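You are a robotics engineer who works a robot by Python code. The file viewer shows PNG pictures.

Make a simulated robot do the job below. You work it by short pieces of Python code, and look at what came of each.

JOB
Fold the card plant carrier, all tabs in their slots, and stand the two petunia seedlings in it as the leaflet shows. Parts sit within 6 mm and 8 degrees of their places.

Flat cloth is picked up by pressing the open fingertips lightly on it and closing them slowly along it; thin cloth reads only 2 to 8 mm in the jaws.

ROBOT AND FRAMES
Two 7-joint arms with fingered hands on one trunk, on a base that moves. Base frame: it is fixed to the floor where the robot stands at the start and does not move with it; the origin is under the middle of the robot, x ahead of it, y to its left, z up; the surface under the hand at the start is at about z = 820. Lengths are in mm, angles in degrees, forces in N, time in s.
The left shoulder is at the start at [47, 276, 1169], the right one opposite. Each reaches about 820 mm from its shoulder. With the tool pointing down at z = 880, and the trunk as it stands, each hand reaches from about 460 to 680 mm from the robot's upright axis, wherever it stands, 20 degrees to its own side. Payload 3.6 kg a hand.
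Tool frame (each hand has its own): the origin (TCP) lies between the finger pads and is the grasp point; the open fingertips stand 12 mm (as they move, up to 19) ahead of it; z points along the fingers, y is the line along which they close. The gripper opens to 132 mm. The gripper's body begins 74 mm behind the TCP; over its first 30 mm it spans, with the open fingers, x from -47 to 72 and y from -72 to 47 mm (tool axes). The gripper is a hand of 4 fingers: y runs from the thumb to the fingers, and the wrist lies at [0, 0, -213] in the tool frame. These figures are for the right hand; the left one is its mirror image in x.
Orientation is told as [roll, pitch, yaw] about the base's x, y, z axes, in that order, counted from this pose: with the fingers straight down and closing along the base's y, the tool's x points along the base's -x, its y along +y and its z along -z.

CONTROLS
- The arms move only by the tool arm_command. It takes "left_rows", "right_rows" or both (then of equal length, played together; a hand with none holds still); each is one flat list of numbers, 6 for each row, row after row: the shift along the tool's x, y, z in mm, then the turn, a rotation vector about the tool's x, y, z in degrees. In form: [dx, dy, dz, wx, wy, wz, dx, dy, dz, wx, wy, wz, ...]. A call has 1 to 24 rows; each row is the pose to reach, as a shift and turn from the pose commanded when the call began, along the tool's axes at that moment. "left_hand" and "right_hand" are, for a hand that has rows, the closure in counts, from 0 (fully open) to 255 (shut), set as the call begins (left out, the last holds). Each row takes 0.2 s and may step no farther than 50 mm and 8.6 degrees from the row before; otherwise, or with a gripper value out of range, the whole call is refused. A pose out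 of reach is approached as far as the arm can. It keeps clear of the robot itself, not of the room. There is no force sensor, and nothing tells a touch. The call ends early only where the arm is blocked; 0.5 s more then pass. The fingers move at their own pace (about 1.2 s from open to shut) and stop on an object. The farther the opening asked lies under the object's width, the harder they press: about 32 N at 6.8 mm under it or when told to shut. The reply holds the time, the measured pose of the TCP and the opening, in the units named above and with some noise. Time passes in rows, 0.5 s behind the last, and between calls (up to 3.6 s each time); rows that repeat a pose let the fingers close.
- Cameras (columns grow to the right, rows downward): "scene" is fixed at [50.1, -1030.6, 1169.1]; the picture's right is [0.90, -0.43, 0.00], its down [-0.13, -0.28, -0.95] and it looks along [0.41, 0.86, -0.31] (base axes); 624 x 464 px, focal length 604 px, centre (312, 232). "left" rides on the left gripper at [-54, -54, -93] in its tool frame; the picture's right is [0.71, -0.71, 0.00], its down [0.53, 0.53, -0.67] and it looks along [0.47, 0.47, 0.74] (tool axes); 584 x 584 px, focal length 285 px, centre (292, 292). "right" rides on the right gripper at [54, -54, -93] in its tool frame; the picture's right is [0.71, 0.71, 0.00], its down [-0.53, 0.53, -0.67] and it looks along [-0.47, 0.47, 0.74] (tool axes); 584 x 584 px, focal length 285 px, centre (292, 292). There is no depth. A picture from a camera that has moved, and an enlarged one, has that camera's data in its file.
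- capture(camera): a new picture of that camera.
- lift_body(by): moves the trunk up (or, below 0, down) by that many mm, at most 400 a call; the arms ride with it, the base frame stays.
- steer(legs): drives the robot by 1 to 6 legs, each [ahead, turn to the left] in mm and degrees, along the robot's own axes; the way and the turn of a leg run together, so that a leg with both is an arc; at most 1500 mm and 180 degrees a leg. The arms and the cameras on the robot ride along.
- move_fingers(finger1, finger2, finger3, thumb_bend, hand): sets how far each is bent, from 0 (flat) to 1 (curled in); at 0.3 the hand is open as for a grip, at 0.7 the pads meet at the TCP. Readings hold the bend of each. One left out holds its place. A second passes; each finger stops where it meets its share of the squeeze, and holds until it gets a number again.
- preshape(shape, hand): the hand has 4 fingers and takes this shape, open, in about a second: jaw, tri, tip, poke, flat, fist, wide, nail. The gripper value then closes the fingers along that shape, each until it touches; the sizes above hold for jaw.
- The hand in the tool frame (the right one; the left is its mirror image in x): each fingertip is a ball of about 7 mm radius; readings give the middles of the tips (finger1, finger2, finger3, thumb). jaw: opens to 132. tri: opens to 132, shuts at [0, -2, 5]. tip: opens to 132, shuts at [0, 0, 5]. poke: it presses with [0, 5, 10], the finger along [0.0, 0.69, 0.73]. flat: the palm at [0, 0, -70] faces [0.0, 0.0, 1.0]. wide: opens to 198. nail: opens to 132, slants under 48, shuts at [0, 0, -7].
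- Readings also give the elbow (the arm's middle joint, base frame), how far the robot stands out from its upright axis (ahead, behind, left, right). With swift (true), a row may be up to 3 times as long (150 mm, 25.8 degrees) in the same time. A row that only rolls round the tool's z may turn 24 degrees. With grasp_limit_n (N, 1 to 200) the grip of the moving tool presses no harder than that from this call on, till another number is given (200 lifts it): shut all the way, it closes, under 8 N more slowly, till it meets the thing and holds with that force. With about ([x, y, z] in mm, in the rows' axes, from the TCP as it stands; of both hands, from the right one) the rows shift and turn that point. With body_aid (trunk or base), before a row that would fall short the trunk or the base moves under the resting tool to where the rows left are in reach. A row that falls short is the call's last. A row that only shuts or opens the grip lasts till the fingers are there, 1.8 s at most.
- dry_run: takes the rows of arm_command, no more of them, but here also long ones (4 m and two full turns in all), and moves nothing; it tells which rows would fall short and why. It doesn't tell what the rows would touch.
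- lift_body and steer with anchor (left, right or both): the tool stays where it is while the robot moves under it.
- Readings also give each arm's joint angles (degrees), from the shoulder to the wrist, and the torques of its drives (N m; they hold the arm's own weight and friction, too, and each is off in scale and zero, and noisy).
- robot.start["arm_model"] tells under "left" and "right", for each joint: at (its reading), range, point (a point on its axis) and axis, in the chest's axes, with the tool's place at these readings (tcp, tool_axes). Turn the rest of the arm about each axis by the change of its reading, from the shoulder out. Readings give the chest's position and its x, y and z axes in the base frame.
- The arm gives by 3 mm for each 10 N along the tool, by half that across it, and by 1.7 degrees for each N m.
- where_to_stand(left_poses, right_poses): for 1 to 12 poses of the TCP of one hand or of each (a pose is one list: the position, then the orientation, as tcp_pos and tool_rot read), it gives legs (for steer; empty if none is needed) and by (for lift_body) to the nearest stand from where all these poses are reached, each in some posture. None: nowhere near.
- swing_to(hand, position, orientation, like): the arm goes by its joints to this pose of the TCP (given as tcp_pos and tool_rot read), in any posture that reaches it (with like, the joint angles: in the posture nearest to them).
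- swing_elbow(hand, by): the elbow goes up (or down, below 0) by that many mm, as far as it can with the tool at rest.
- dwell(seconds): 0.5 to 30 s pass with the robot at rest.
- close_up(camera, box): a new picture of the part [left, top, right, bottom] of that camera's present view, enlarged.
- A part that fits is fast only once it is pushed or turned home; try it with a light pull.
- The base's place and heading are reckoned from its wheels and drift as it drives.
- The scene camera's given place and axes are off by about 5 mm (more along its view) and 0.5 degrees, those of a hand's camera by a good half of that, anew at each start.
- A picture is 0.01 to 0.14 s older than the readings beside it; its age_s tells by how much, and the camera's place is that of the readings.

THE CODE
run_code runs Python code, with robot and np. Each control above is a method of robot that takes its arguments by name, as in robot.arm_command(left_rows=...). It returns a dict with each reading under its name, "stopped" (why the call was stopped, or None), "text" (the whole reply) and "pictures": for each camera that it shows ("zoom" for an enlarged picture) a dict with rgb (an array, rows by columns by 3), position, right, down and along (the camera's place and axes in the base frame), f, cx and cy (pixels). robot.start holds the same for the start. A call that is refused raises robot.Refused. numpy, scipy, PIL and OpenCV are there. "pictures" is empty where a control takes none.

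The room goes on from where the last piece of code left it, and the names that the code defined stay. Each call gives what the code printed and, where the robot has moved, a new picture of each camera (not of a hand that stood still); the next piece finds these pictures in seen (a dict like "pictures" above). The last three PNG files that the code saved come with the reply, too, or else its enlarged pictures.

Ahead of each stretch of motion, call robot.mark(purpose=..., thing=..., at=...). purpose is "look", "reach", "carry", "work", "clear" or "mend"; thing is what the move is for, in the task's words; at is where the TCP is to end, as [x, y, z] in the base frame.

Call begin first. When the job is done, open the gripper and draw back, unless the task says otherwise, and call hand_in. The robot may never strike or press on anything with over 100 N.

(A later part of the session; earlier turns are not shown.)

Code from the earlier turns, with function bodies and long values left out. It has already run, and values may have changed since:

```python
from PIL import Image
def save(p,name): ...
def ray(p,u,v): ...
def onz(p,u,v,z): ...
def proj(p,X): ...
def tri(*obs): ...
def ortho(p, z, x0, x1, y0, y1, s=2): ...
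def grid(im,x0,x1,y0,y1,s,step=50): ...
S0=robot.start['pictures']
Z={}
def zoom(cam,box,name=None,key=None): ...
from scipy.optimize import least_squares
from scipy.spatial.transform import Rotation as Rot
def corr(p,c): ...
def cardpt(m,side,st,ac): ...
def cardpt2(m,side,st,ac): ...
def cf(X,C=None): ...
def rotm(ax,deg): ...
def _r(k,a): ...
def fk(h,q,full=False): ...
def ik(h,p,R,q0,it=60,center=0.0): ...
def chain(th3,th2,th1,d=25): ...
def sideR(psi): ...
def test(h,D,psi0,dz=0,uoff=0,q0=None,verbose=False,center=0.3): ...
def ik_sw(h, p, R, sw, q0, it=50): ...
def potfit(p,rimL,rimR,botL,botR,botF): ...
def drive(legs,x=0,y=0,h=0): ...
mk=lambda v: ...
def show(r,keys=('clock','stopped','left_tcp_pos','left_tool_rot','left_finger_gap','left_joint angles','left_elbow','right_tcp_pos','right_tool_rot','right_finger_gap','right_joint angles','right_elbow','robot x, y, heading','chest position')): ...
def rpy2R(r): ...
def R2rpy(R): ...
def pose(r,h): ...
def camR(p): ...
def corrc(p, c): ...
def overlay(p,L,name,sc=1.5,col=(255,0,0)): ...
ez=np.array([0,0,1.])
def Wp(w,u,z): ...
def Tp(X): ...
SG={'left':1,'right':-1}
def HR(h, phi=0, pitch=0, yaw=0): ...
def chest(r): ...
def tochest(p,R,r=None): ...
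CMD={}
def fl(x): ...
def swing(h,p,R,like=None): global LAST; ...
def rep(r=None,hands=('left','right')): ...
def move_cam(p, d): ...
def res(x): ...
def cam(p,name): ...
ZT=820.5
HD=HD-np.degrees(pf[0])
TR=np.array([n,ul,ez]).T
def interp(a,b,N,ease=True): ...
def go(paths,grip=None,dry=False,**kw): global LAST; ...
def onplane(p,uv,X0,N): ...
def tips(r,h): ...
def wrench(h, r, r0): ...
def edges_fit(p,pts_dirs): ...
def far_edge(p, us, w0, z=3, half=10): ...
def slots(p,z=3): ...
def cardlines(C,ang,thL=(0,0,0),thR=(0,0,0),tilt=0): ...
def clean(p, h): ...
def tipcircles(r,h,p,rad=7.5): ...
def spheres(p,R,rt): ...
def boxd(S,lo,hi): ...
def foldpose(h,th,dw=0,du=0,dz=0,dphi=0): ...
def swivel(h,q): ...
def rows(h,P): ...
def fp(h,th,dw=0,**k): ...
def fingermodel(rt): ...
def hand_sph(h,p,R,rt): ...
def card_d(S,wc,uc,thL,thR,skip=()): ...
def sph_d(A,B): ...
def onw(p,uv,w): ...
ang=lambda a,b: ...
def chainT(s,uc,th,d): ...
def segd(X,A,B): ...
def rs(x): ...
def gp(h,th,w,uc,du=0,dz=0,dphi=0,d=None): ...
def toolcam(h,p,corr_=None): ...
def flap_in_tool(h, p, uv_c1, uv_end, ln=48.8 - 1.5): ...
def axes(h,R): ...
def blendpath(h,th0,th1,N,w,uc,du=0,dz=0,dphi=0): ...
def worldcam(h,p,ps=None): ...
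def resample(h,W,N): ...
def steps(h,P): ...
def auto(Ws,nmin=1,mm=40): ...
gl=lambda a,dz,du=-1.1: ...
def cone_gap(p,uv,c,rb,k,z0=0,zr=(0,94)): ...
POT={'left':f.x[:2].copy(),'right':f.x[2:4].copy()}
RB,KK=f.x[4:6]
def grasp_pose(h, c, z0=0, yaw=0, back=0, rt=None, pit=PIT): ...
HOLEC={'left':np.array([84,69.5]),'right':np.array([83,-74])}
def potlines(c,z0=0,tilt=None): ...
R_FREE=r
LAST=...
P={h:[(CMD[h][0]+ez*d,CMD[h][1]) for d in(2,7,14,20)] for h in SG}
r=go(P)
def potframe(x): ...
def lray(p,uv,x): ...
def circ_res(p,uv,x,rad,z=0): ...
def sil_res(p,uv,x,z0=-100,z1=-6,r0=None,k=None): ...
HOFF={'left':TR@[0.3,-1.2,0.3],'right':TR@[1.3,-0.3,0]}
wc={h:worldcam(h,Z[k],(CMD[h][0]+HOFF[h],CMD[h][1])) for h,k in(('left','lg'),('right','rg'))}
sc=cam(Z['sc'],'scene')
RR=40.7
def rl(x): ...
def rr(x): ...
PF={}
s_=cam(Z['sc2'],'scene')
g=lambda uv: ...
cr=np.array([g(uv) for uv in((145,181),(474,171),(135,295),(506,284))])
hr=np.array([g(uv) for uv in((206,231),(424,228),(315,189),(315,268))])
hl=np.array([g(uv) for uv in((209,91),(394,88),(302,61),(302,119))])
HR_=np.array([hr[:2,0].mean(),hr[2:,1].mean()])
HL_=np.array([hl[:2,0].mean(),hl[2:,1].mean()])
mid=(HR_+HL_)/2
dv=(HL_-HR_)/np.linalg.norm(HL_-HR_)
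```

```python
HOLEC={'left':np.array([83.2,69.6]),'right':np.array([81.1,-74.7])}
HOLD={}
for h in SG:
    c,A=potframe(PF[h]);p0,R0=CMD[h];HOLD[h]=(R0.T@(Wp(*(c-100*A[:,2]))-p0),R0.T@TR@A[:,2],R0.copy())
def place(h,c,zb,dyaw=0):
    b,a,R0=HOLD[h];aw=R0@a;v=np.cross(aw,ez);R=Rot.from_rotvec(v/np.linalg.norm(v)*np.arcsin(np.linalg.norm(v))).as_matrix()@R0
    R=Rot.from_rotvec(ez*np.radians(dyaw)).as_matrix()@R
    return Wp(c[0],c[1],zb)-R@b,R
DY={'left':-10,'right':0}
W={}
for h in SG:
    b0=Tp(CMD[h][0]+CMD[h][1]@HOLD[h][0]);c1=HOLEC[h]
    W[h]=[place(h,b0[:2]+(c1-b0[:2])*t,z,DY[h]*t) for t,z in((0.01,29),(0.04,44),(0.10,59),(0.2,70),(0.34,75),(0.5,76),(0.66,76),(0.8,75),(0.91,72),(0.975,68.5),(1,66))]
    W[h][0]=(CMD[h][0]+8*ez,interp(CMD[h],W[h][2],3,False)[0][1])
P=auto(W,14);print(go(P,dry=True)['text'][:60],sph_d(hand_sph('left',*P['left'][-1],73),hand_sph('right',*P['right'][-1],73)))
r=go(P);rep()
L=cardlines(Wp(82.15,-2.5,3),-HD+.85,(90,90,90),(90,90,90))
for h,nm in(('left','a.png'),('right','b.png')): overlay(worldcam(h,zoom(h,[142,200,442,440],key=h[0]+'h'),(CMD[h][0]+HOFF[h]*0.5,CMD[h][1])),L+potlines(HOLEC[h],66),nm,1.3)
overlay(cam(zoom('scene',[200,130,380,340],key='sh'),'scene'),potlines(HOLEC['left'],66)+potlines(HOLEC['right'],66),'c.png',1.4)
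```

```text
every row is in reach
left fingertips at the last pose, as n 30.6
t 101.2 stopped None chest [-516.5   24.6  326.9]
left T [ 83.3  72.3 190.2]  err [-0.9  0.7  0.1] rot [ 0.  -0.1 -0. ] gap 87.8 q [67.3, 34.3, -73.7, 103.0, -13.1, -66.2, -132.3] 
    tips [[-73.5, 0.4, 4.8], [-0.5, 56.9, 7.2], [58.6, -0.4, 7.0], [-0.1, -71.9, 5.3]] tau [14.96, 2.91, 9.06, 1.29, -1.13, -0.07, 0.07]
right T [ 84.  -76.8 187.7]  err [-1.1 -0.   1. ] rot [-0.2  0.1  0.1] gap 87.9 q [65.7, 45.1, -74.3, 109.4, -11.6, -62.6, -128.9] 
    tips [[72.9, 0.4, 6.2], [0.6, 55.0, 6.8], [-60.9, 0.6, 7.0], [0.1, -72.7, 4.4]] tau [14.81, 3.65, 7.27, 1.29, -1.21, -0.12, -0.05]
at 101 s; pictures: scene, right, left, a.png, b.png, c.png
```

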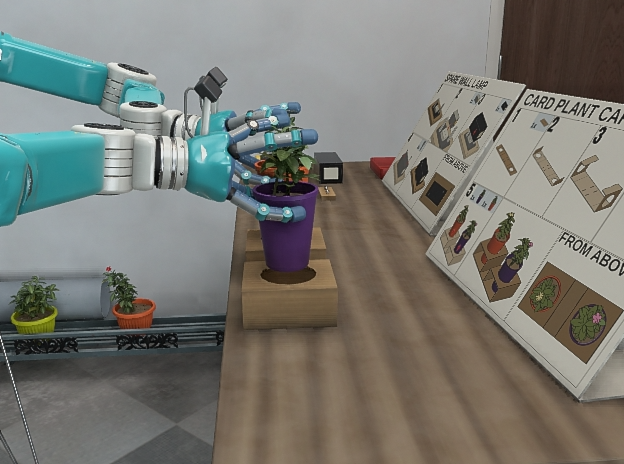

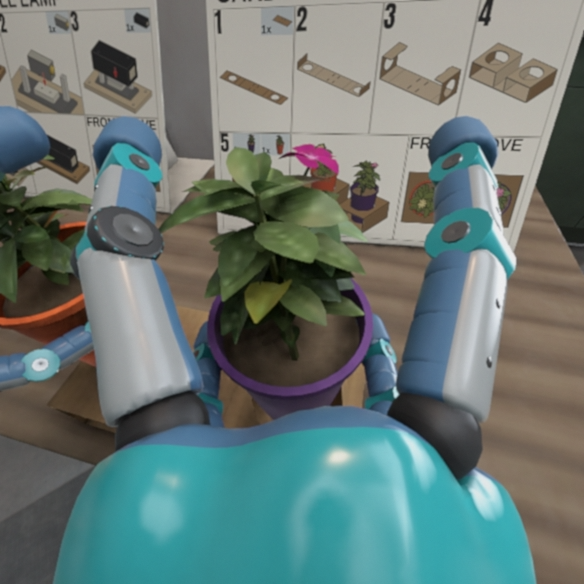

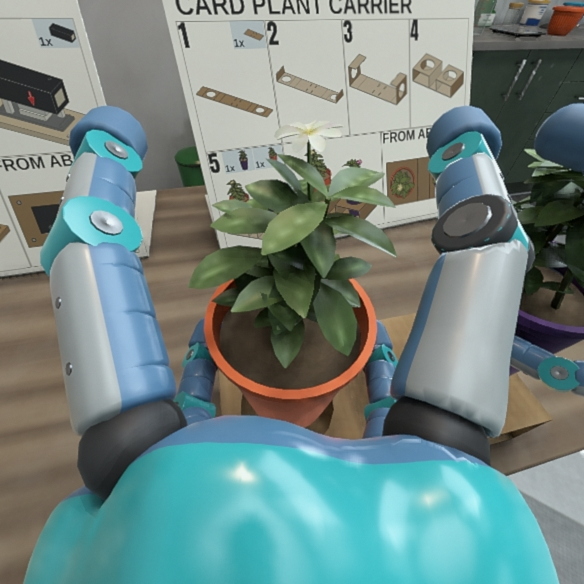

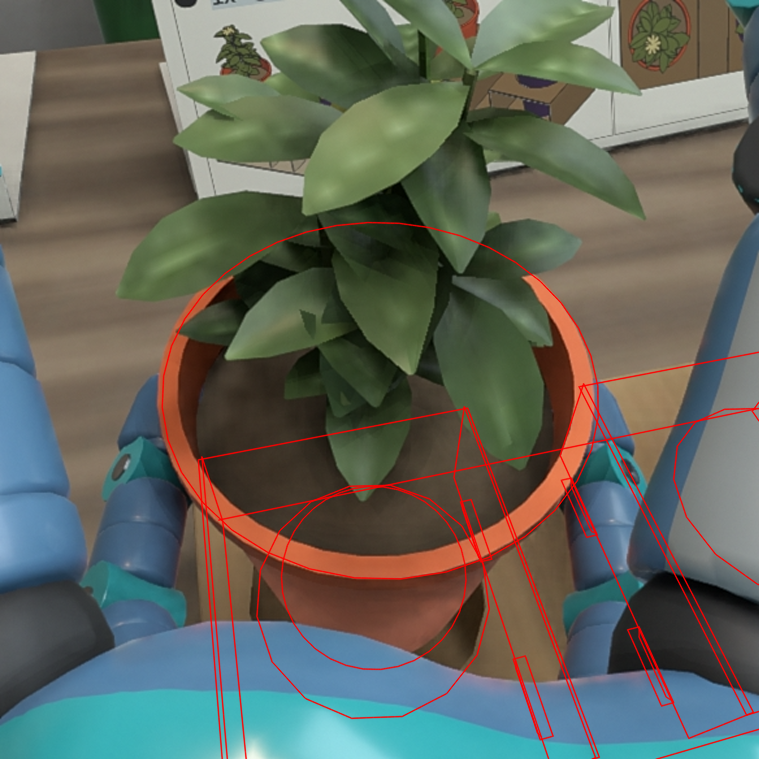

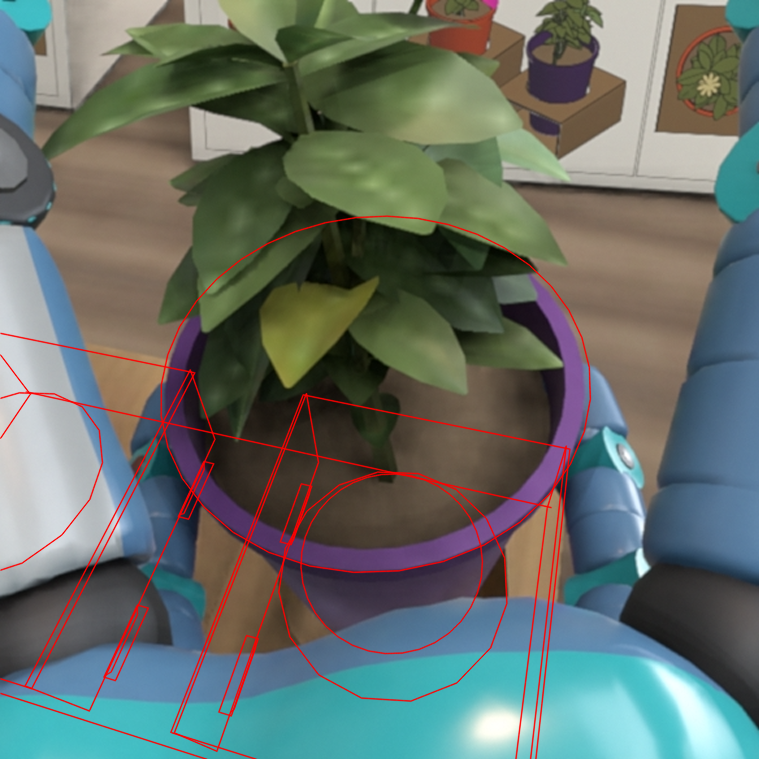

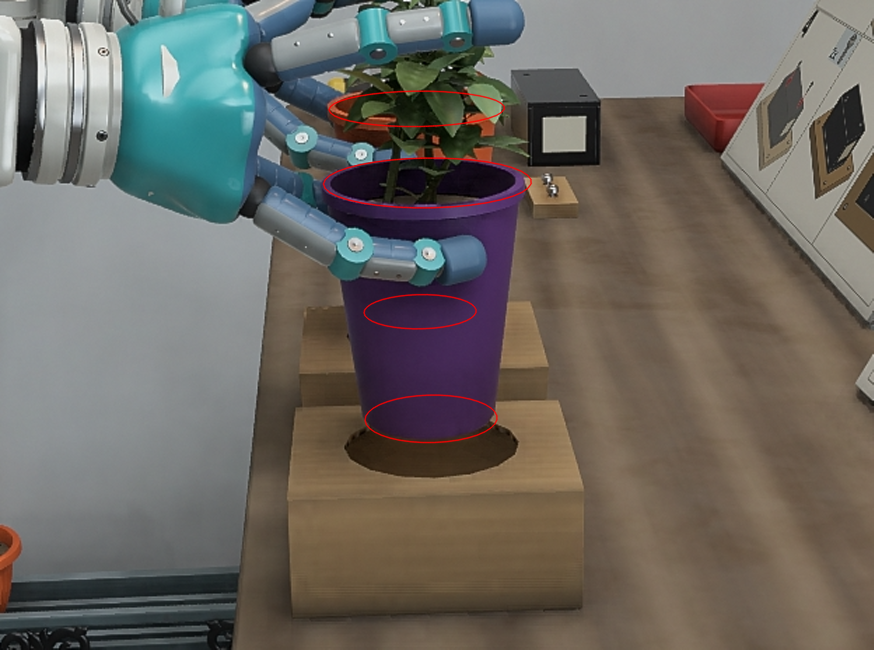

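```python
R_FREE=LAST
HOLEC={'left':np.array([83.8,71.2]),'right':np.array([81.9,-75.1])}
P={h:[place(h,HOLEC[h],z,DY[h]) for z in(63,56,46,36,27,19,12,7.5,5)] for h in SG}
r=go(P);rep()
for h in SG: print(wrench(h,r,R_FREE))
L=cardlines(Wp(82.15,-2.5,3),-HD+.85,(90,90,90),(90,90,90))
zoom('left',[172,240,412,440],'a.png','lg');zoom('right',[172,240,412,440],'b.png','rg')
overlay(cam(zoom('scene',[210,170,370,340],key='sh'),'scene'),potlines(HOLEC['left'],5)+potlines(HOLEC['right'],5),'c.png',1.4)
```

```text
t 103.4 stopped None chest [-516.5   24.6  326.9]
left T [ 85.3  74.2 129. ]  err [ 0.5  1.  -0.1] rot [-0.   0.1  0.1] gap 87.5 q [61.9, 31.4, -76.8, 97.0, -21.8, -62.8, -127.1] 
    tips [[-73.5, 0.4, 4.8], [-0.5, 56.9, 7.2], [58.6, -0.4, 7.0], [-0.1, -71.9, 5.3]] tau [14.92, 2.98, 8.66, 2.11, -0.98, -0.3, 0.11]
right T [ 85.4 -77.2 126.6]  err [-0.4 -0.1  0.9] rot [-0.2  0.1 -0.1] gap 87.9 q [59.8, 41.5, -76.7, 103.1, -21.1, -59.5, -124.1] 
    tips [[72.9, 0.4, 6.2], [0.6, 55.0, 6.8], [-60.9, 0.6, 7.0], [0.1, -72.7, 4.4]] tau [14.68, 3.23, 6.88, 1.72, -1.21, -0.18, -0.04]
([-4.3, 1.9, 0.8], [-0.01, 0.14, 0.06])
([-2.1, -0.3, 0.2], [-0.0, -0.03, -0.09])
at 103 s; pictures: scene, right, left, a.png, b.png, c.png
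```

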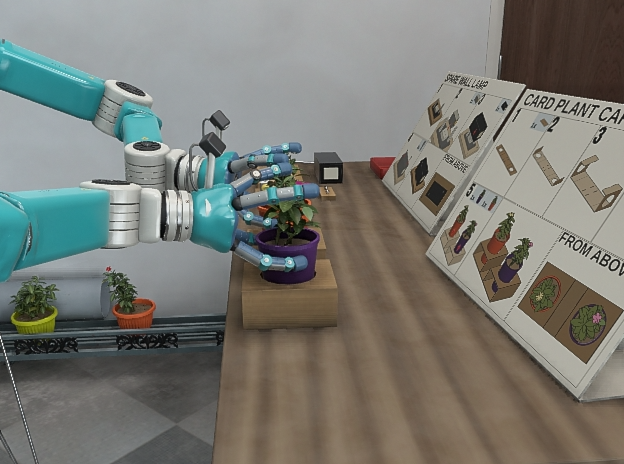

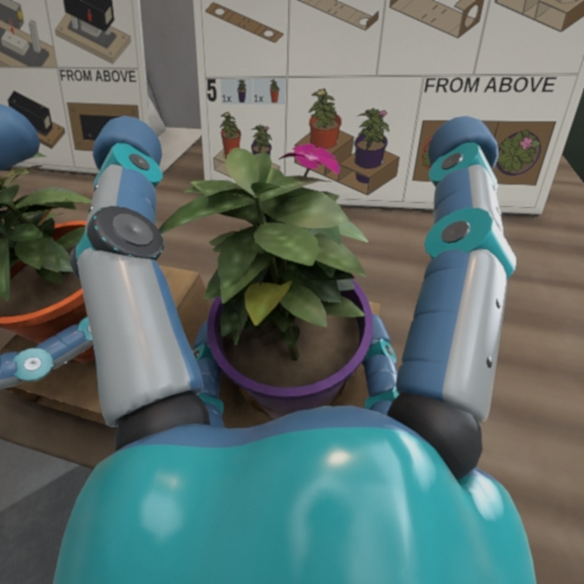

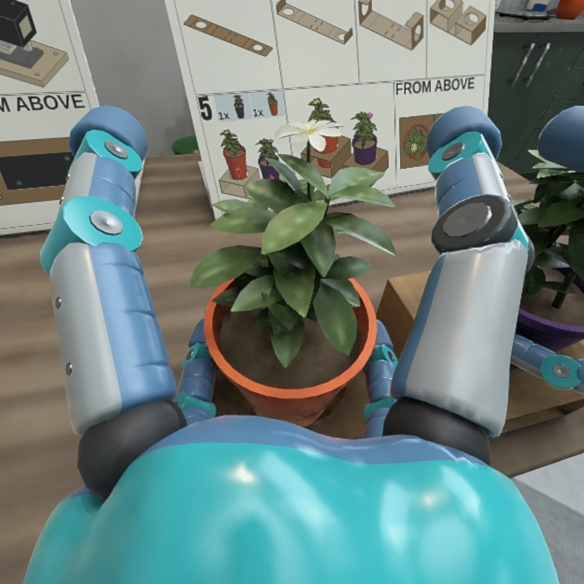

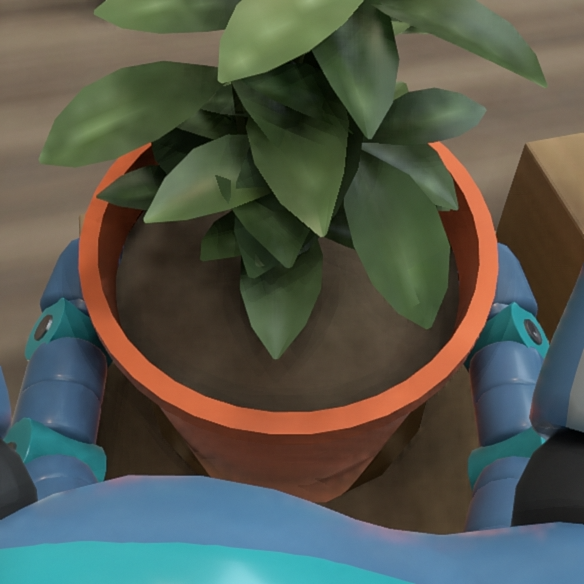

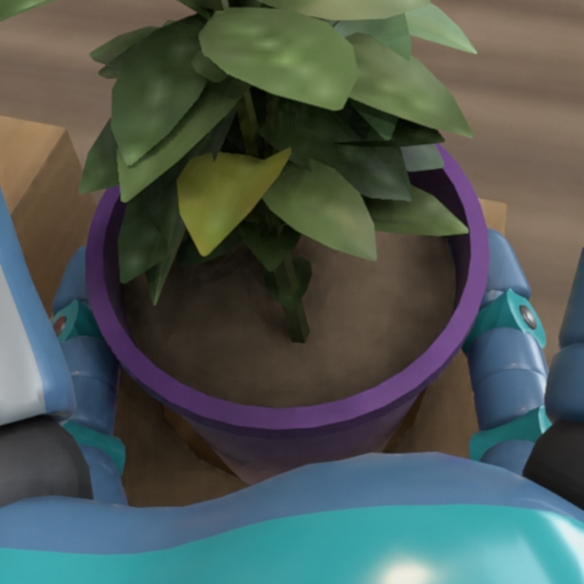

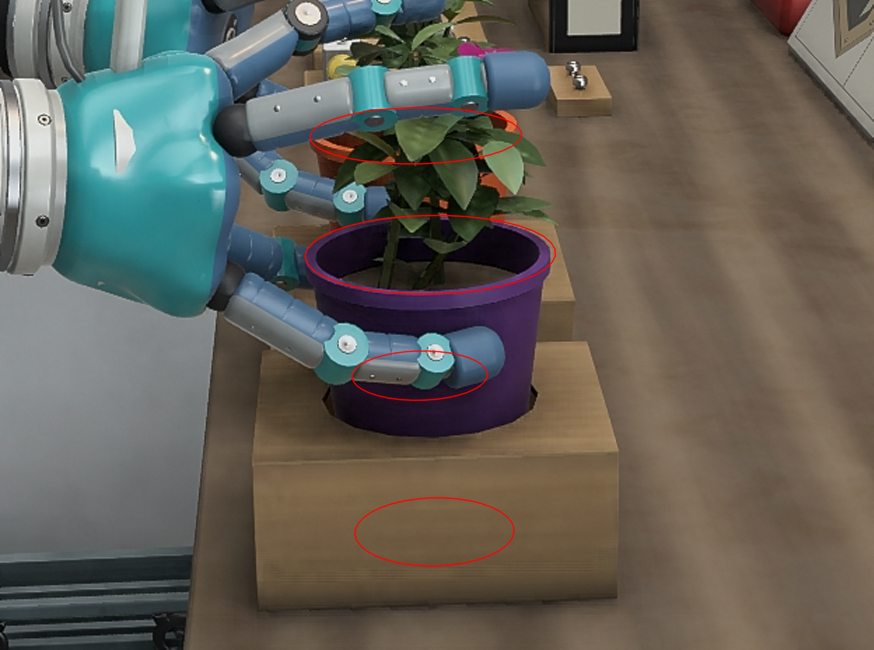

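```python
R_FREE=LAST
P={h:[place(h,HOLEC[h]+([-0.3,-0.5] if h=='left' else [0,0]),z,DY[h]) for z in(3,1.2)] for h in SG}
r=go(P);rep()
for h in SG: print(wrench(h,r,R_FREE))
```

```text
t 104.3 stopped None chest [-516.8   24.6  327. ]
left T [ 84.7  73.4 125.3]  err [ 0.2  0.7 -0. ] rot [ 0.2 -0.1  0.1] gap 87.5 q [61.6, 31.2, -77.0, 96.7, -22.3, -62.9, -126.8] 
    tips [[-73.5, 0.4, 4.8], [-0.5, 56.9, 7.2], [58.6, -0.4, 7.0], [-0.1, -71.9, 5.3]] tau [15.36, 2.47, 8.71, 1.47, -1.04, -0.11, 0.15]
right T [ 86.6 -76.9 124.1]  err [0.7 0.3 2.2] rot [-0.1 -0.1  0.1] gap 87.9 q [59.7, 41.3, -76.8, 102.7, -21.4, -59.3, -123.9] 
    tips [[72.9, 0.4, 6.2], [-0.2, 53.2, 8.2], [-60.9, 0.6, 7.0], [0.1, -72.7, 4.4]] tau [13.02, 3.37, 5.35, 1.66, -0.4, -0.09, -0.11]
([3.6, -2.1, -0.9], [-0.04, -0.1, 0.05])
([-1.3, -0.6, -3.0], [-0.08, 0.2, 0.01])
at 104 s; pictures: scene, left
```

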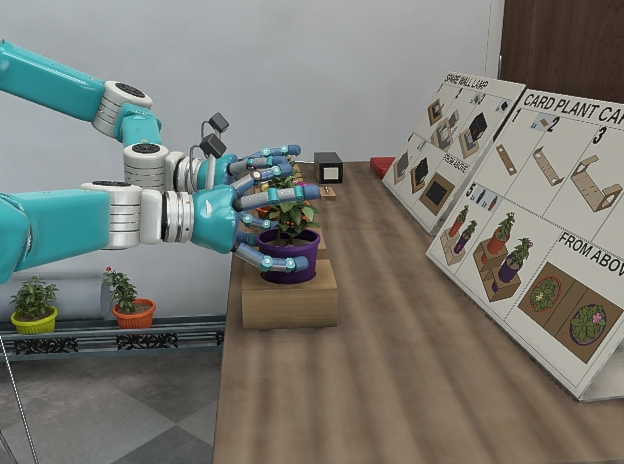

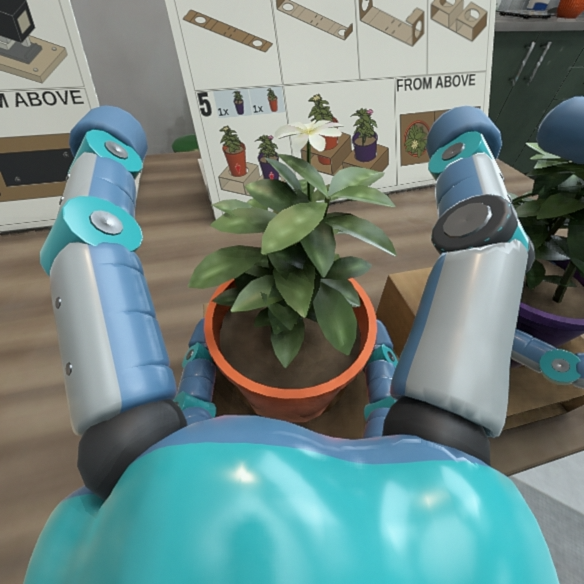

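```python
R1=LAST
r=go({'left':[(CMD['left'][0]-2.2*ez,CMD['left'][1])]});rep()
print(wrench('left',r,R_FREE),wrench('left',r,R1))
```

```text
t 104.7 stopped None chest [-516.9   24.7  327. ]
left T [ 85.6  72.9 124.3]  err [1.1 0.1 1.2] rot [ 0.1 -0.1  0.2] gap 87.5 q [61.5, 31.1, -77.0, 96.4, -22.7, -62.7, -126.6] 
    tips [[-73.5, 0.4, 4.8], [-0.5, 56.7, 8.1], [58.6, -0.4, 7.0], [-0.1, -71.9, 5.3]] tau [12.88, 2.38, 7.49, 1.23, -0.64, -0.11, 0.08]
right T [ 86.5 -77.  124.1]  err [0.7 0.1 2.2] rot [-0.2 -0.   0. ] gap 87.9 q [59.7, 41.3, -76.8, 102.6, -21.4, -59.3, -123.9] 
    tips [[72.9, 0.4, 6.2], [-0.2, 53.2, 8.2], [-60.9, 0.6, 7.0], [0.1, -72.7, 4.4]] tau [12.37, 3.03, 5.16, 1.33, -0.46, -0.08, -0.06]
([2.1, -1.3, -3.7], [-0.01, -0.24, 0.02]) ([-1.5, 0.8, -2.9], [0.03, -0.14, -0.02])
at 105 s; pictures: scene
```

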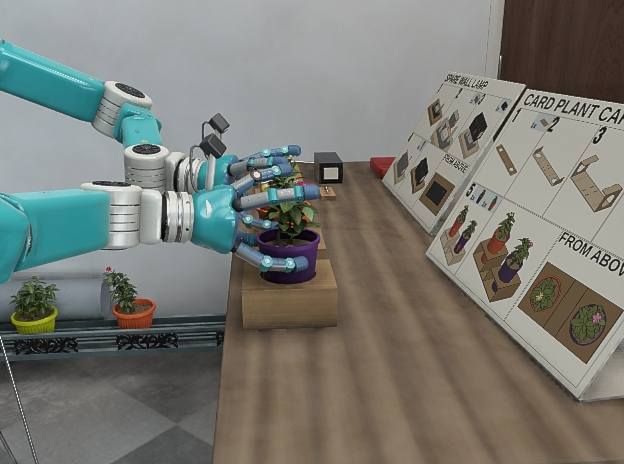

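```python
def fwd(h):
    f=CMD[h][1][:,2].copy();f[2]=0;return f/np.linalg.norm(f)
robot.mark(purpose='clear',thing='the two petunia seedlings',at=fl(CMD['right'][0]-135*fwd('right')+20*ez))
r=go({h:[CMD[h]] for h in SG},{'left':0,'right':0});rep();print(r['left_bend'],r['right_bend'])
ok=min(r['left_finger_gap'],r['right_finger_gap'])>125 and max(r['left_bend']+r['right_bend'])<0.33
if ok:
    P={h:[(CMD[h][0]-d*fwd(h)+z*ez,CMD[h][1]) for d,z in((4,0),(14,0.5),(30,1.5),(50,3),(72,6),(94,11),(114,16),(128,19),(135,20))] for h in SG}
    print(go(P,dry=True)['text'][:80]);r=go(P);rep()
    zoom('left',[120,100,584,430],'a.png','lf');zoom('right',[0,100,464,430],'b.png','rf');zoom('scene',[215,160,365,340],'c.png','sf')
```

```text
t 105.3 stopped None chest [-516.9   24.7  326.9]
left T [ 84.7  72.4 122.7]  err [ 0.2 -0.3 -0.4] rot [ 0.1 -0.1  0.2] gap 127.3 q [61.4, 31.0, -77.1, 96.3, -22.8, -62.7, -126.5] 
    tips [[-73.8, 0.7, 5.1], [0.2, 59.2, 7.8], [60.6, -0.4, 6.8], [0.8, -74.2, 5.0]] tau [12.84, 2.73, 6.91, 1.61, -0.37, -0.22, 0.08]
right T [ 86.3 -78.  122. ]  err [ 0.4 -0.8  0.1] rot [-0.3  0.  -0. ] gap 127.3 q [59.5, 41.2, -76.9, 102.4, -21.6, -59.1, -123.8] 
    tips [[72.9, 0.4, 6.2], [-0.4, 55.7, 7.9], [-62.9, -0.2, 7.2], [-0.3, -74.3, 4.6]] tau [12.57, 2.81, 5.37, 1.4, -0.54, -0.01, -0.05]
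[0.29, 0.38, 0.37, 0.3] [0.3, 0.4, 0.36, 0.3]
at 105 s; pictures: scene, right, left
```

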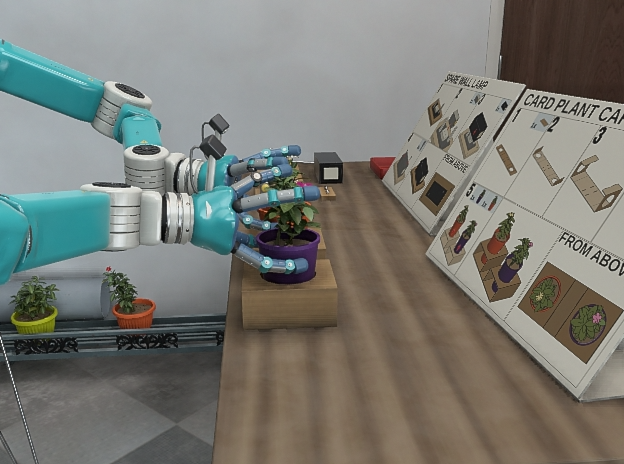

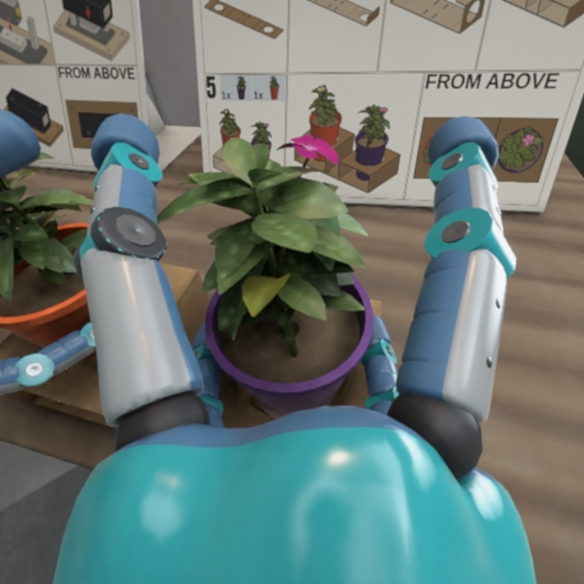

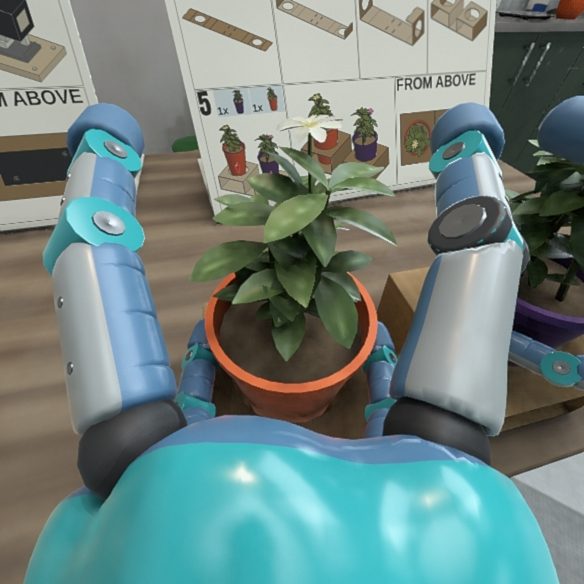

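```python
r=robot.dwell(seconds=0.5);LAST=r;print(r['left_bend'],r['right_bend'])
for h in SG:
    if max(r[h+'_bend'])>0.325:
        r=robot.move_fingers(hand=h,finger2=0.3,finger3=0.3);LAST=r;print(h,r[h+'_bend'])
ok=max(r['left_bend']+r['right_bend'])<0.33
if ok:
    P={h:[(CMD[h][0]-d*fwd(h)+z*ez,CMD[h][1]) for d,z in((4,0),(14,0.5),(30,1.5),(50,3),(72,6),(94,11),(114,16),(128,19),(135,20))] for h in SG}
    print(go(P,dry=True)['text'][:80]);r=go(P);rep()
    zoom('left',[120,100,584,430],'a.png','lf');zoom('right',[0,100,464,430],'b.png','rf');zoom('scene',[215,160,365,340],'c.png','sf')
```

```text
[0.3, 0.32, 0.32, 0.3] [0.3, 0.34, 0.32, 0.31]
right [0.3, 0.3, 0.3, 0.3]
every row is in reach
left fingertips at the last pose, as now bent (base frame)
t 109.1 stopped None chest [-516.2   25.7  327.5]
left T [-45.4 105.7 143.9]  err [1.  0.  0.8] rot [ 0.1 -0.   0.2] gap 131.2 q [54.2, 39.4, -80.0, 127.1, -27.4, -83.0, -133.1] 
    tips [[-72.8, 0.1, 5.1], [-0.3, 71.4, 4.8], [72.1, 0.5, 5.5], [0.9, -72.7, 4.4]] tau [10.42, 2.27, 6.84, 1.76, -0.57, -0.05, 0.15]
right T [ -45.4 -110.6  142.7]  err [-0.5 -0.   0.8] rot [-0.3 -0.  -0.1] gap 87.9 q [51.4, 51.8, -78.9, 132.9, -26.7, -77.4, -128.8] 
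    tips [[72.9, 0.4, 6.2], [0.6, 71.9, 4.5], [-72.2, 0.3, 6.7], [0.7, -72.8, 5.0]] tau [10.38, 4.32, 4.8, 2.44, -0.64, -0.12, -0.1]
at 109 s; pictures: scene, right, left, a.png, b.png, c.png
```

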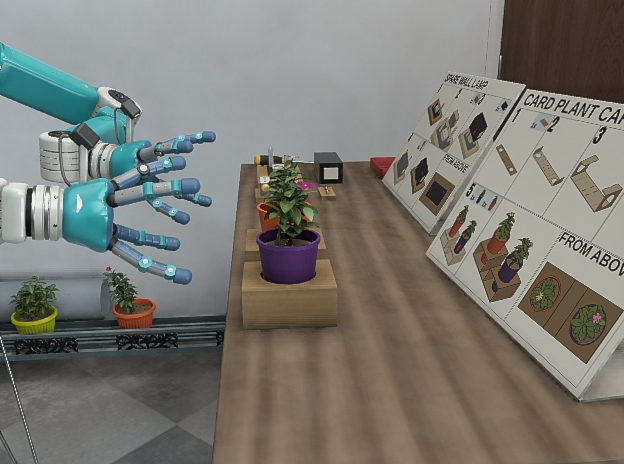

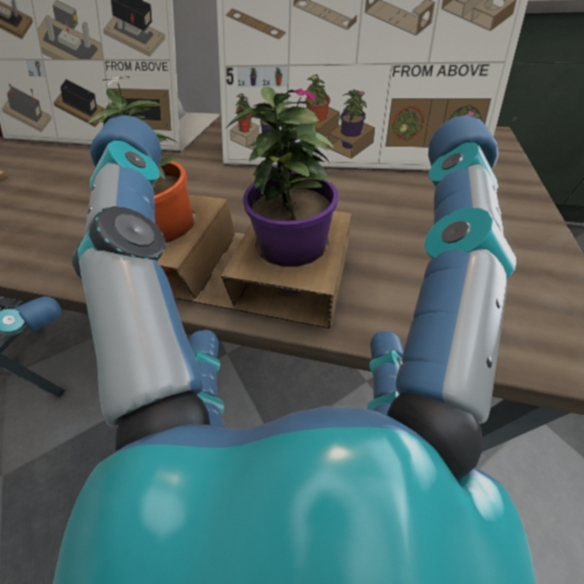

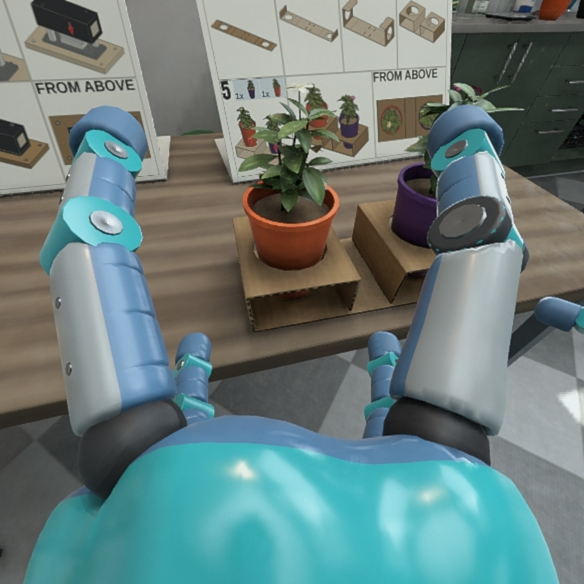

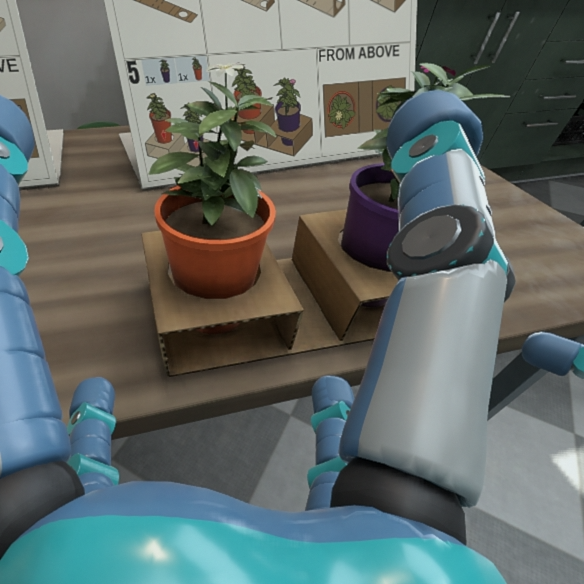

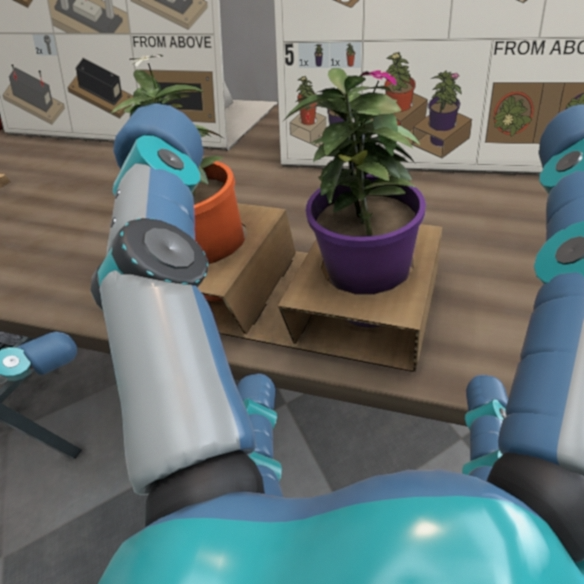

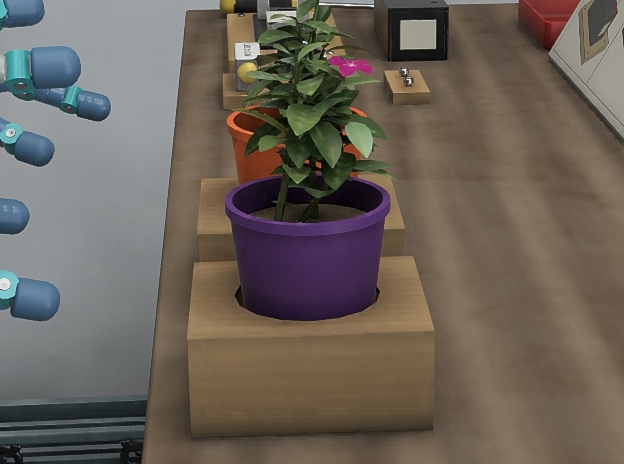

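```python
L=cardlines(Wp(82.15,-2.0,3),-HD+.85,(90,90,90),(90,90,90))+potlines([83.2,70.2],3)+potlines([81.1,-74.2],3)
overlay(worldcam('left',zoom('left',[220,160,440,350]),(CMD['left'][0]+TR@[0.6,0,0.5],CMD['left'][1])),L,'a.png',1.5)
overlay(worldcam('right',zoom('right',[150,160,370,350]),(CMD['right'][0]+TR@[0,0,0.5],CMD['right'][1])),L,'b.png',1.5)
zl=zoom('left',[325,225,415,315]);zr=zoom('right',[170,220,260,310])
Image.fromarray(np.hstack([zl['rgb'],zr['rgb']]).astype('uint8')).save('c.png')
```

```text
at 109 s; pictures: a.png, b.png, c.png
```

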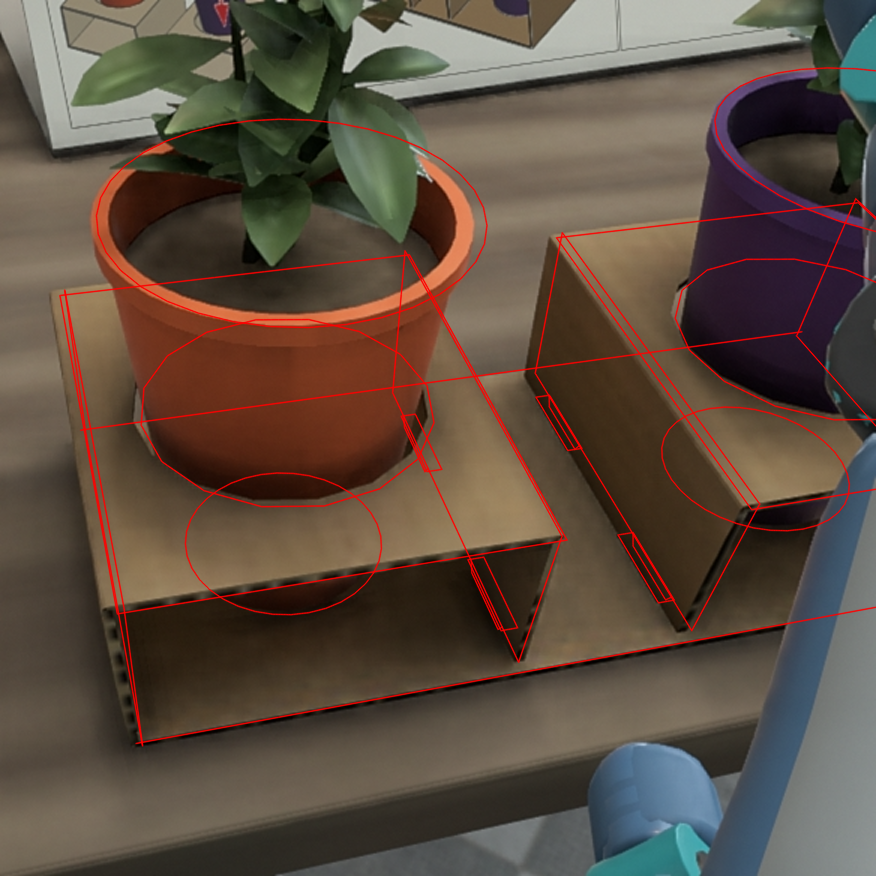

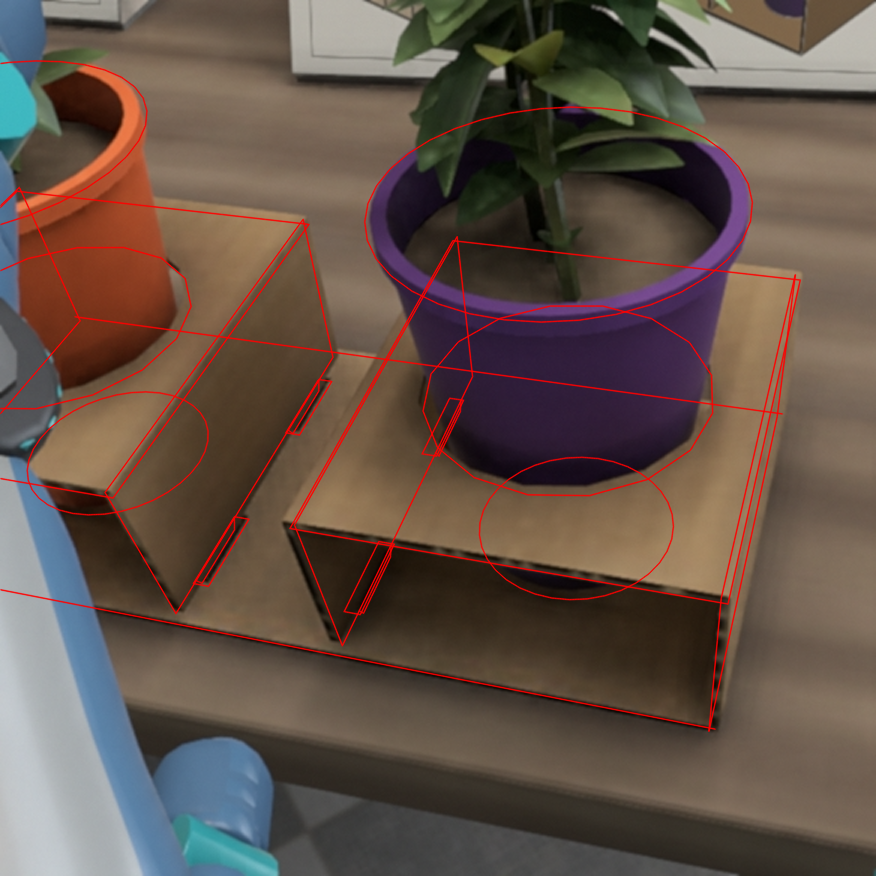

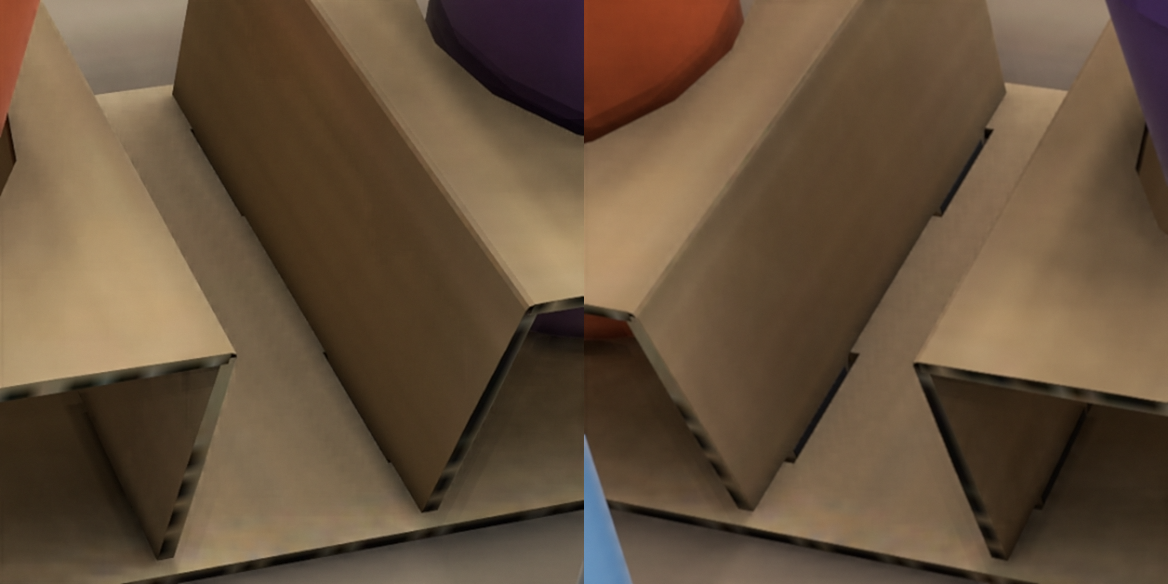

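```python
r=go({'right':[CMD['right']]},{'right':0});print(r['left_finger_gap'],r['right_finger_gap'],r['left_bend'],r['right_bend'])
a=np.asarray(S0['scene']['rgb']).astype('uint8');b=np.asarray(robot.capture(camera='scene')['pictures']['scene']['rgb']).astype('uint8')
Image.fromarray(np.hstack([a[60:420,200:],b[60:420,200:]])).save('a.png')
```

```text
131.2 131.4 [0.3, 0.3, 0.3, 0.3] [0.3, 0.3, 0.3, 0.3]
at 109 s; pictures: scene, right, a.png
```

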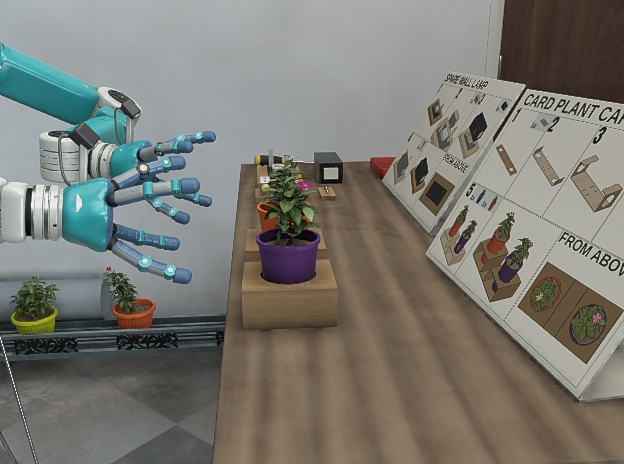

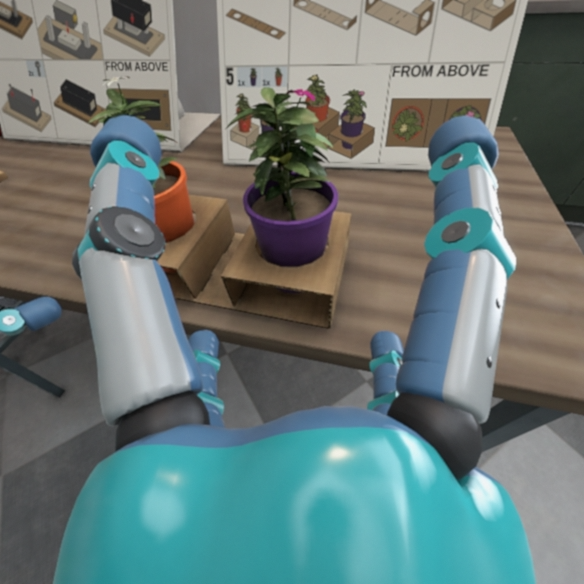

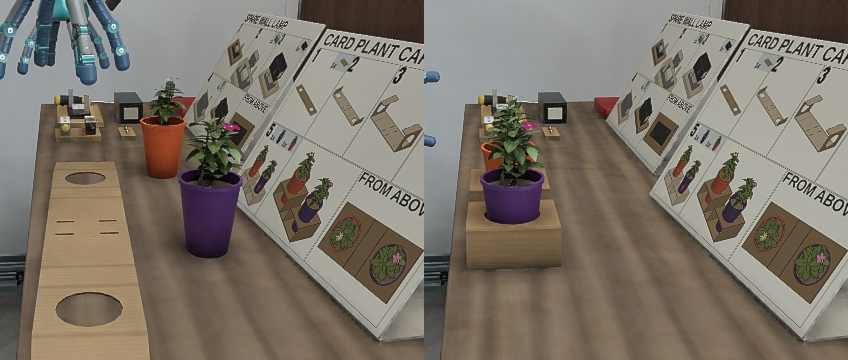

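Request:
hand_in()

```text
Handed in.
```

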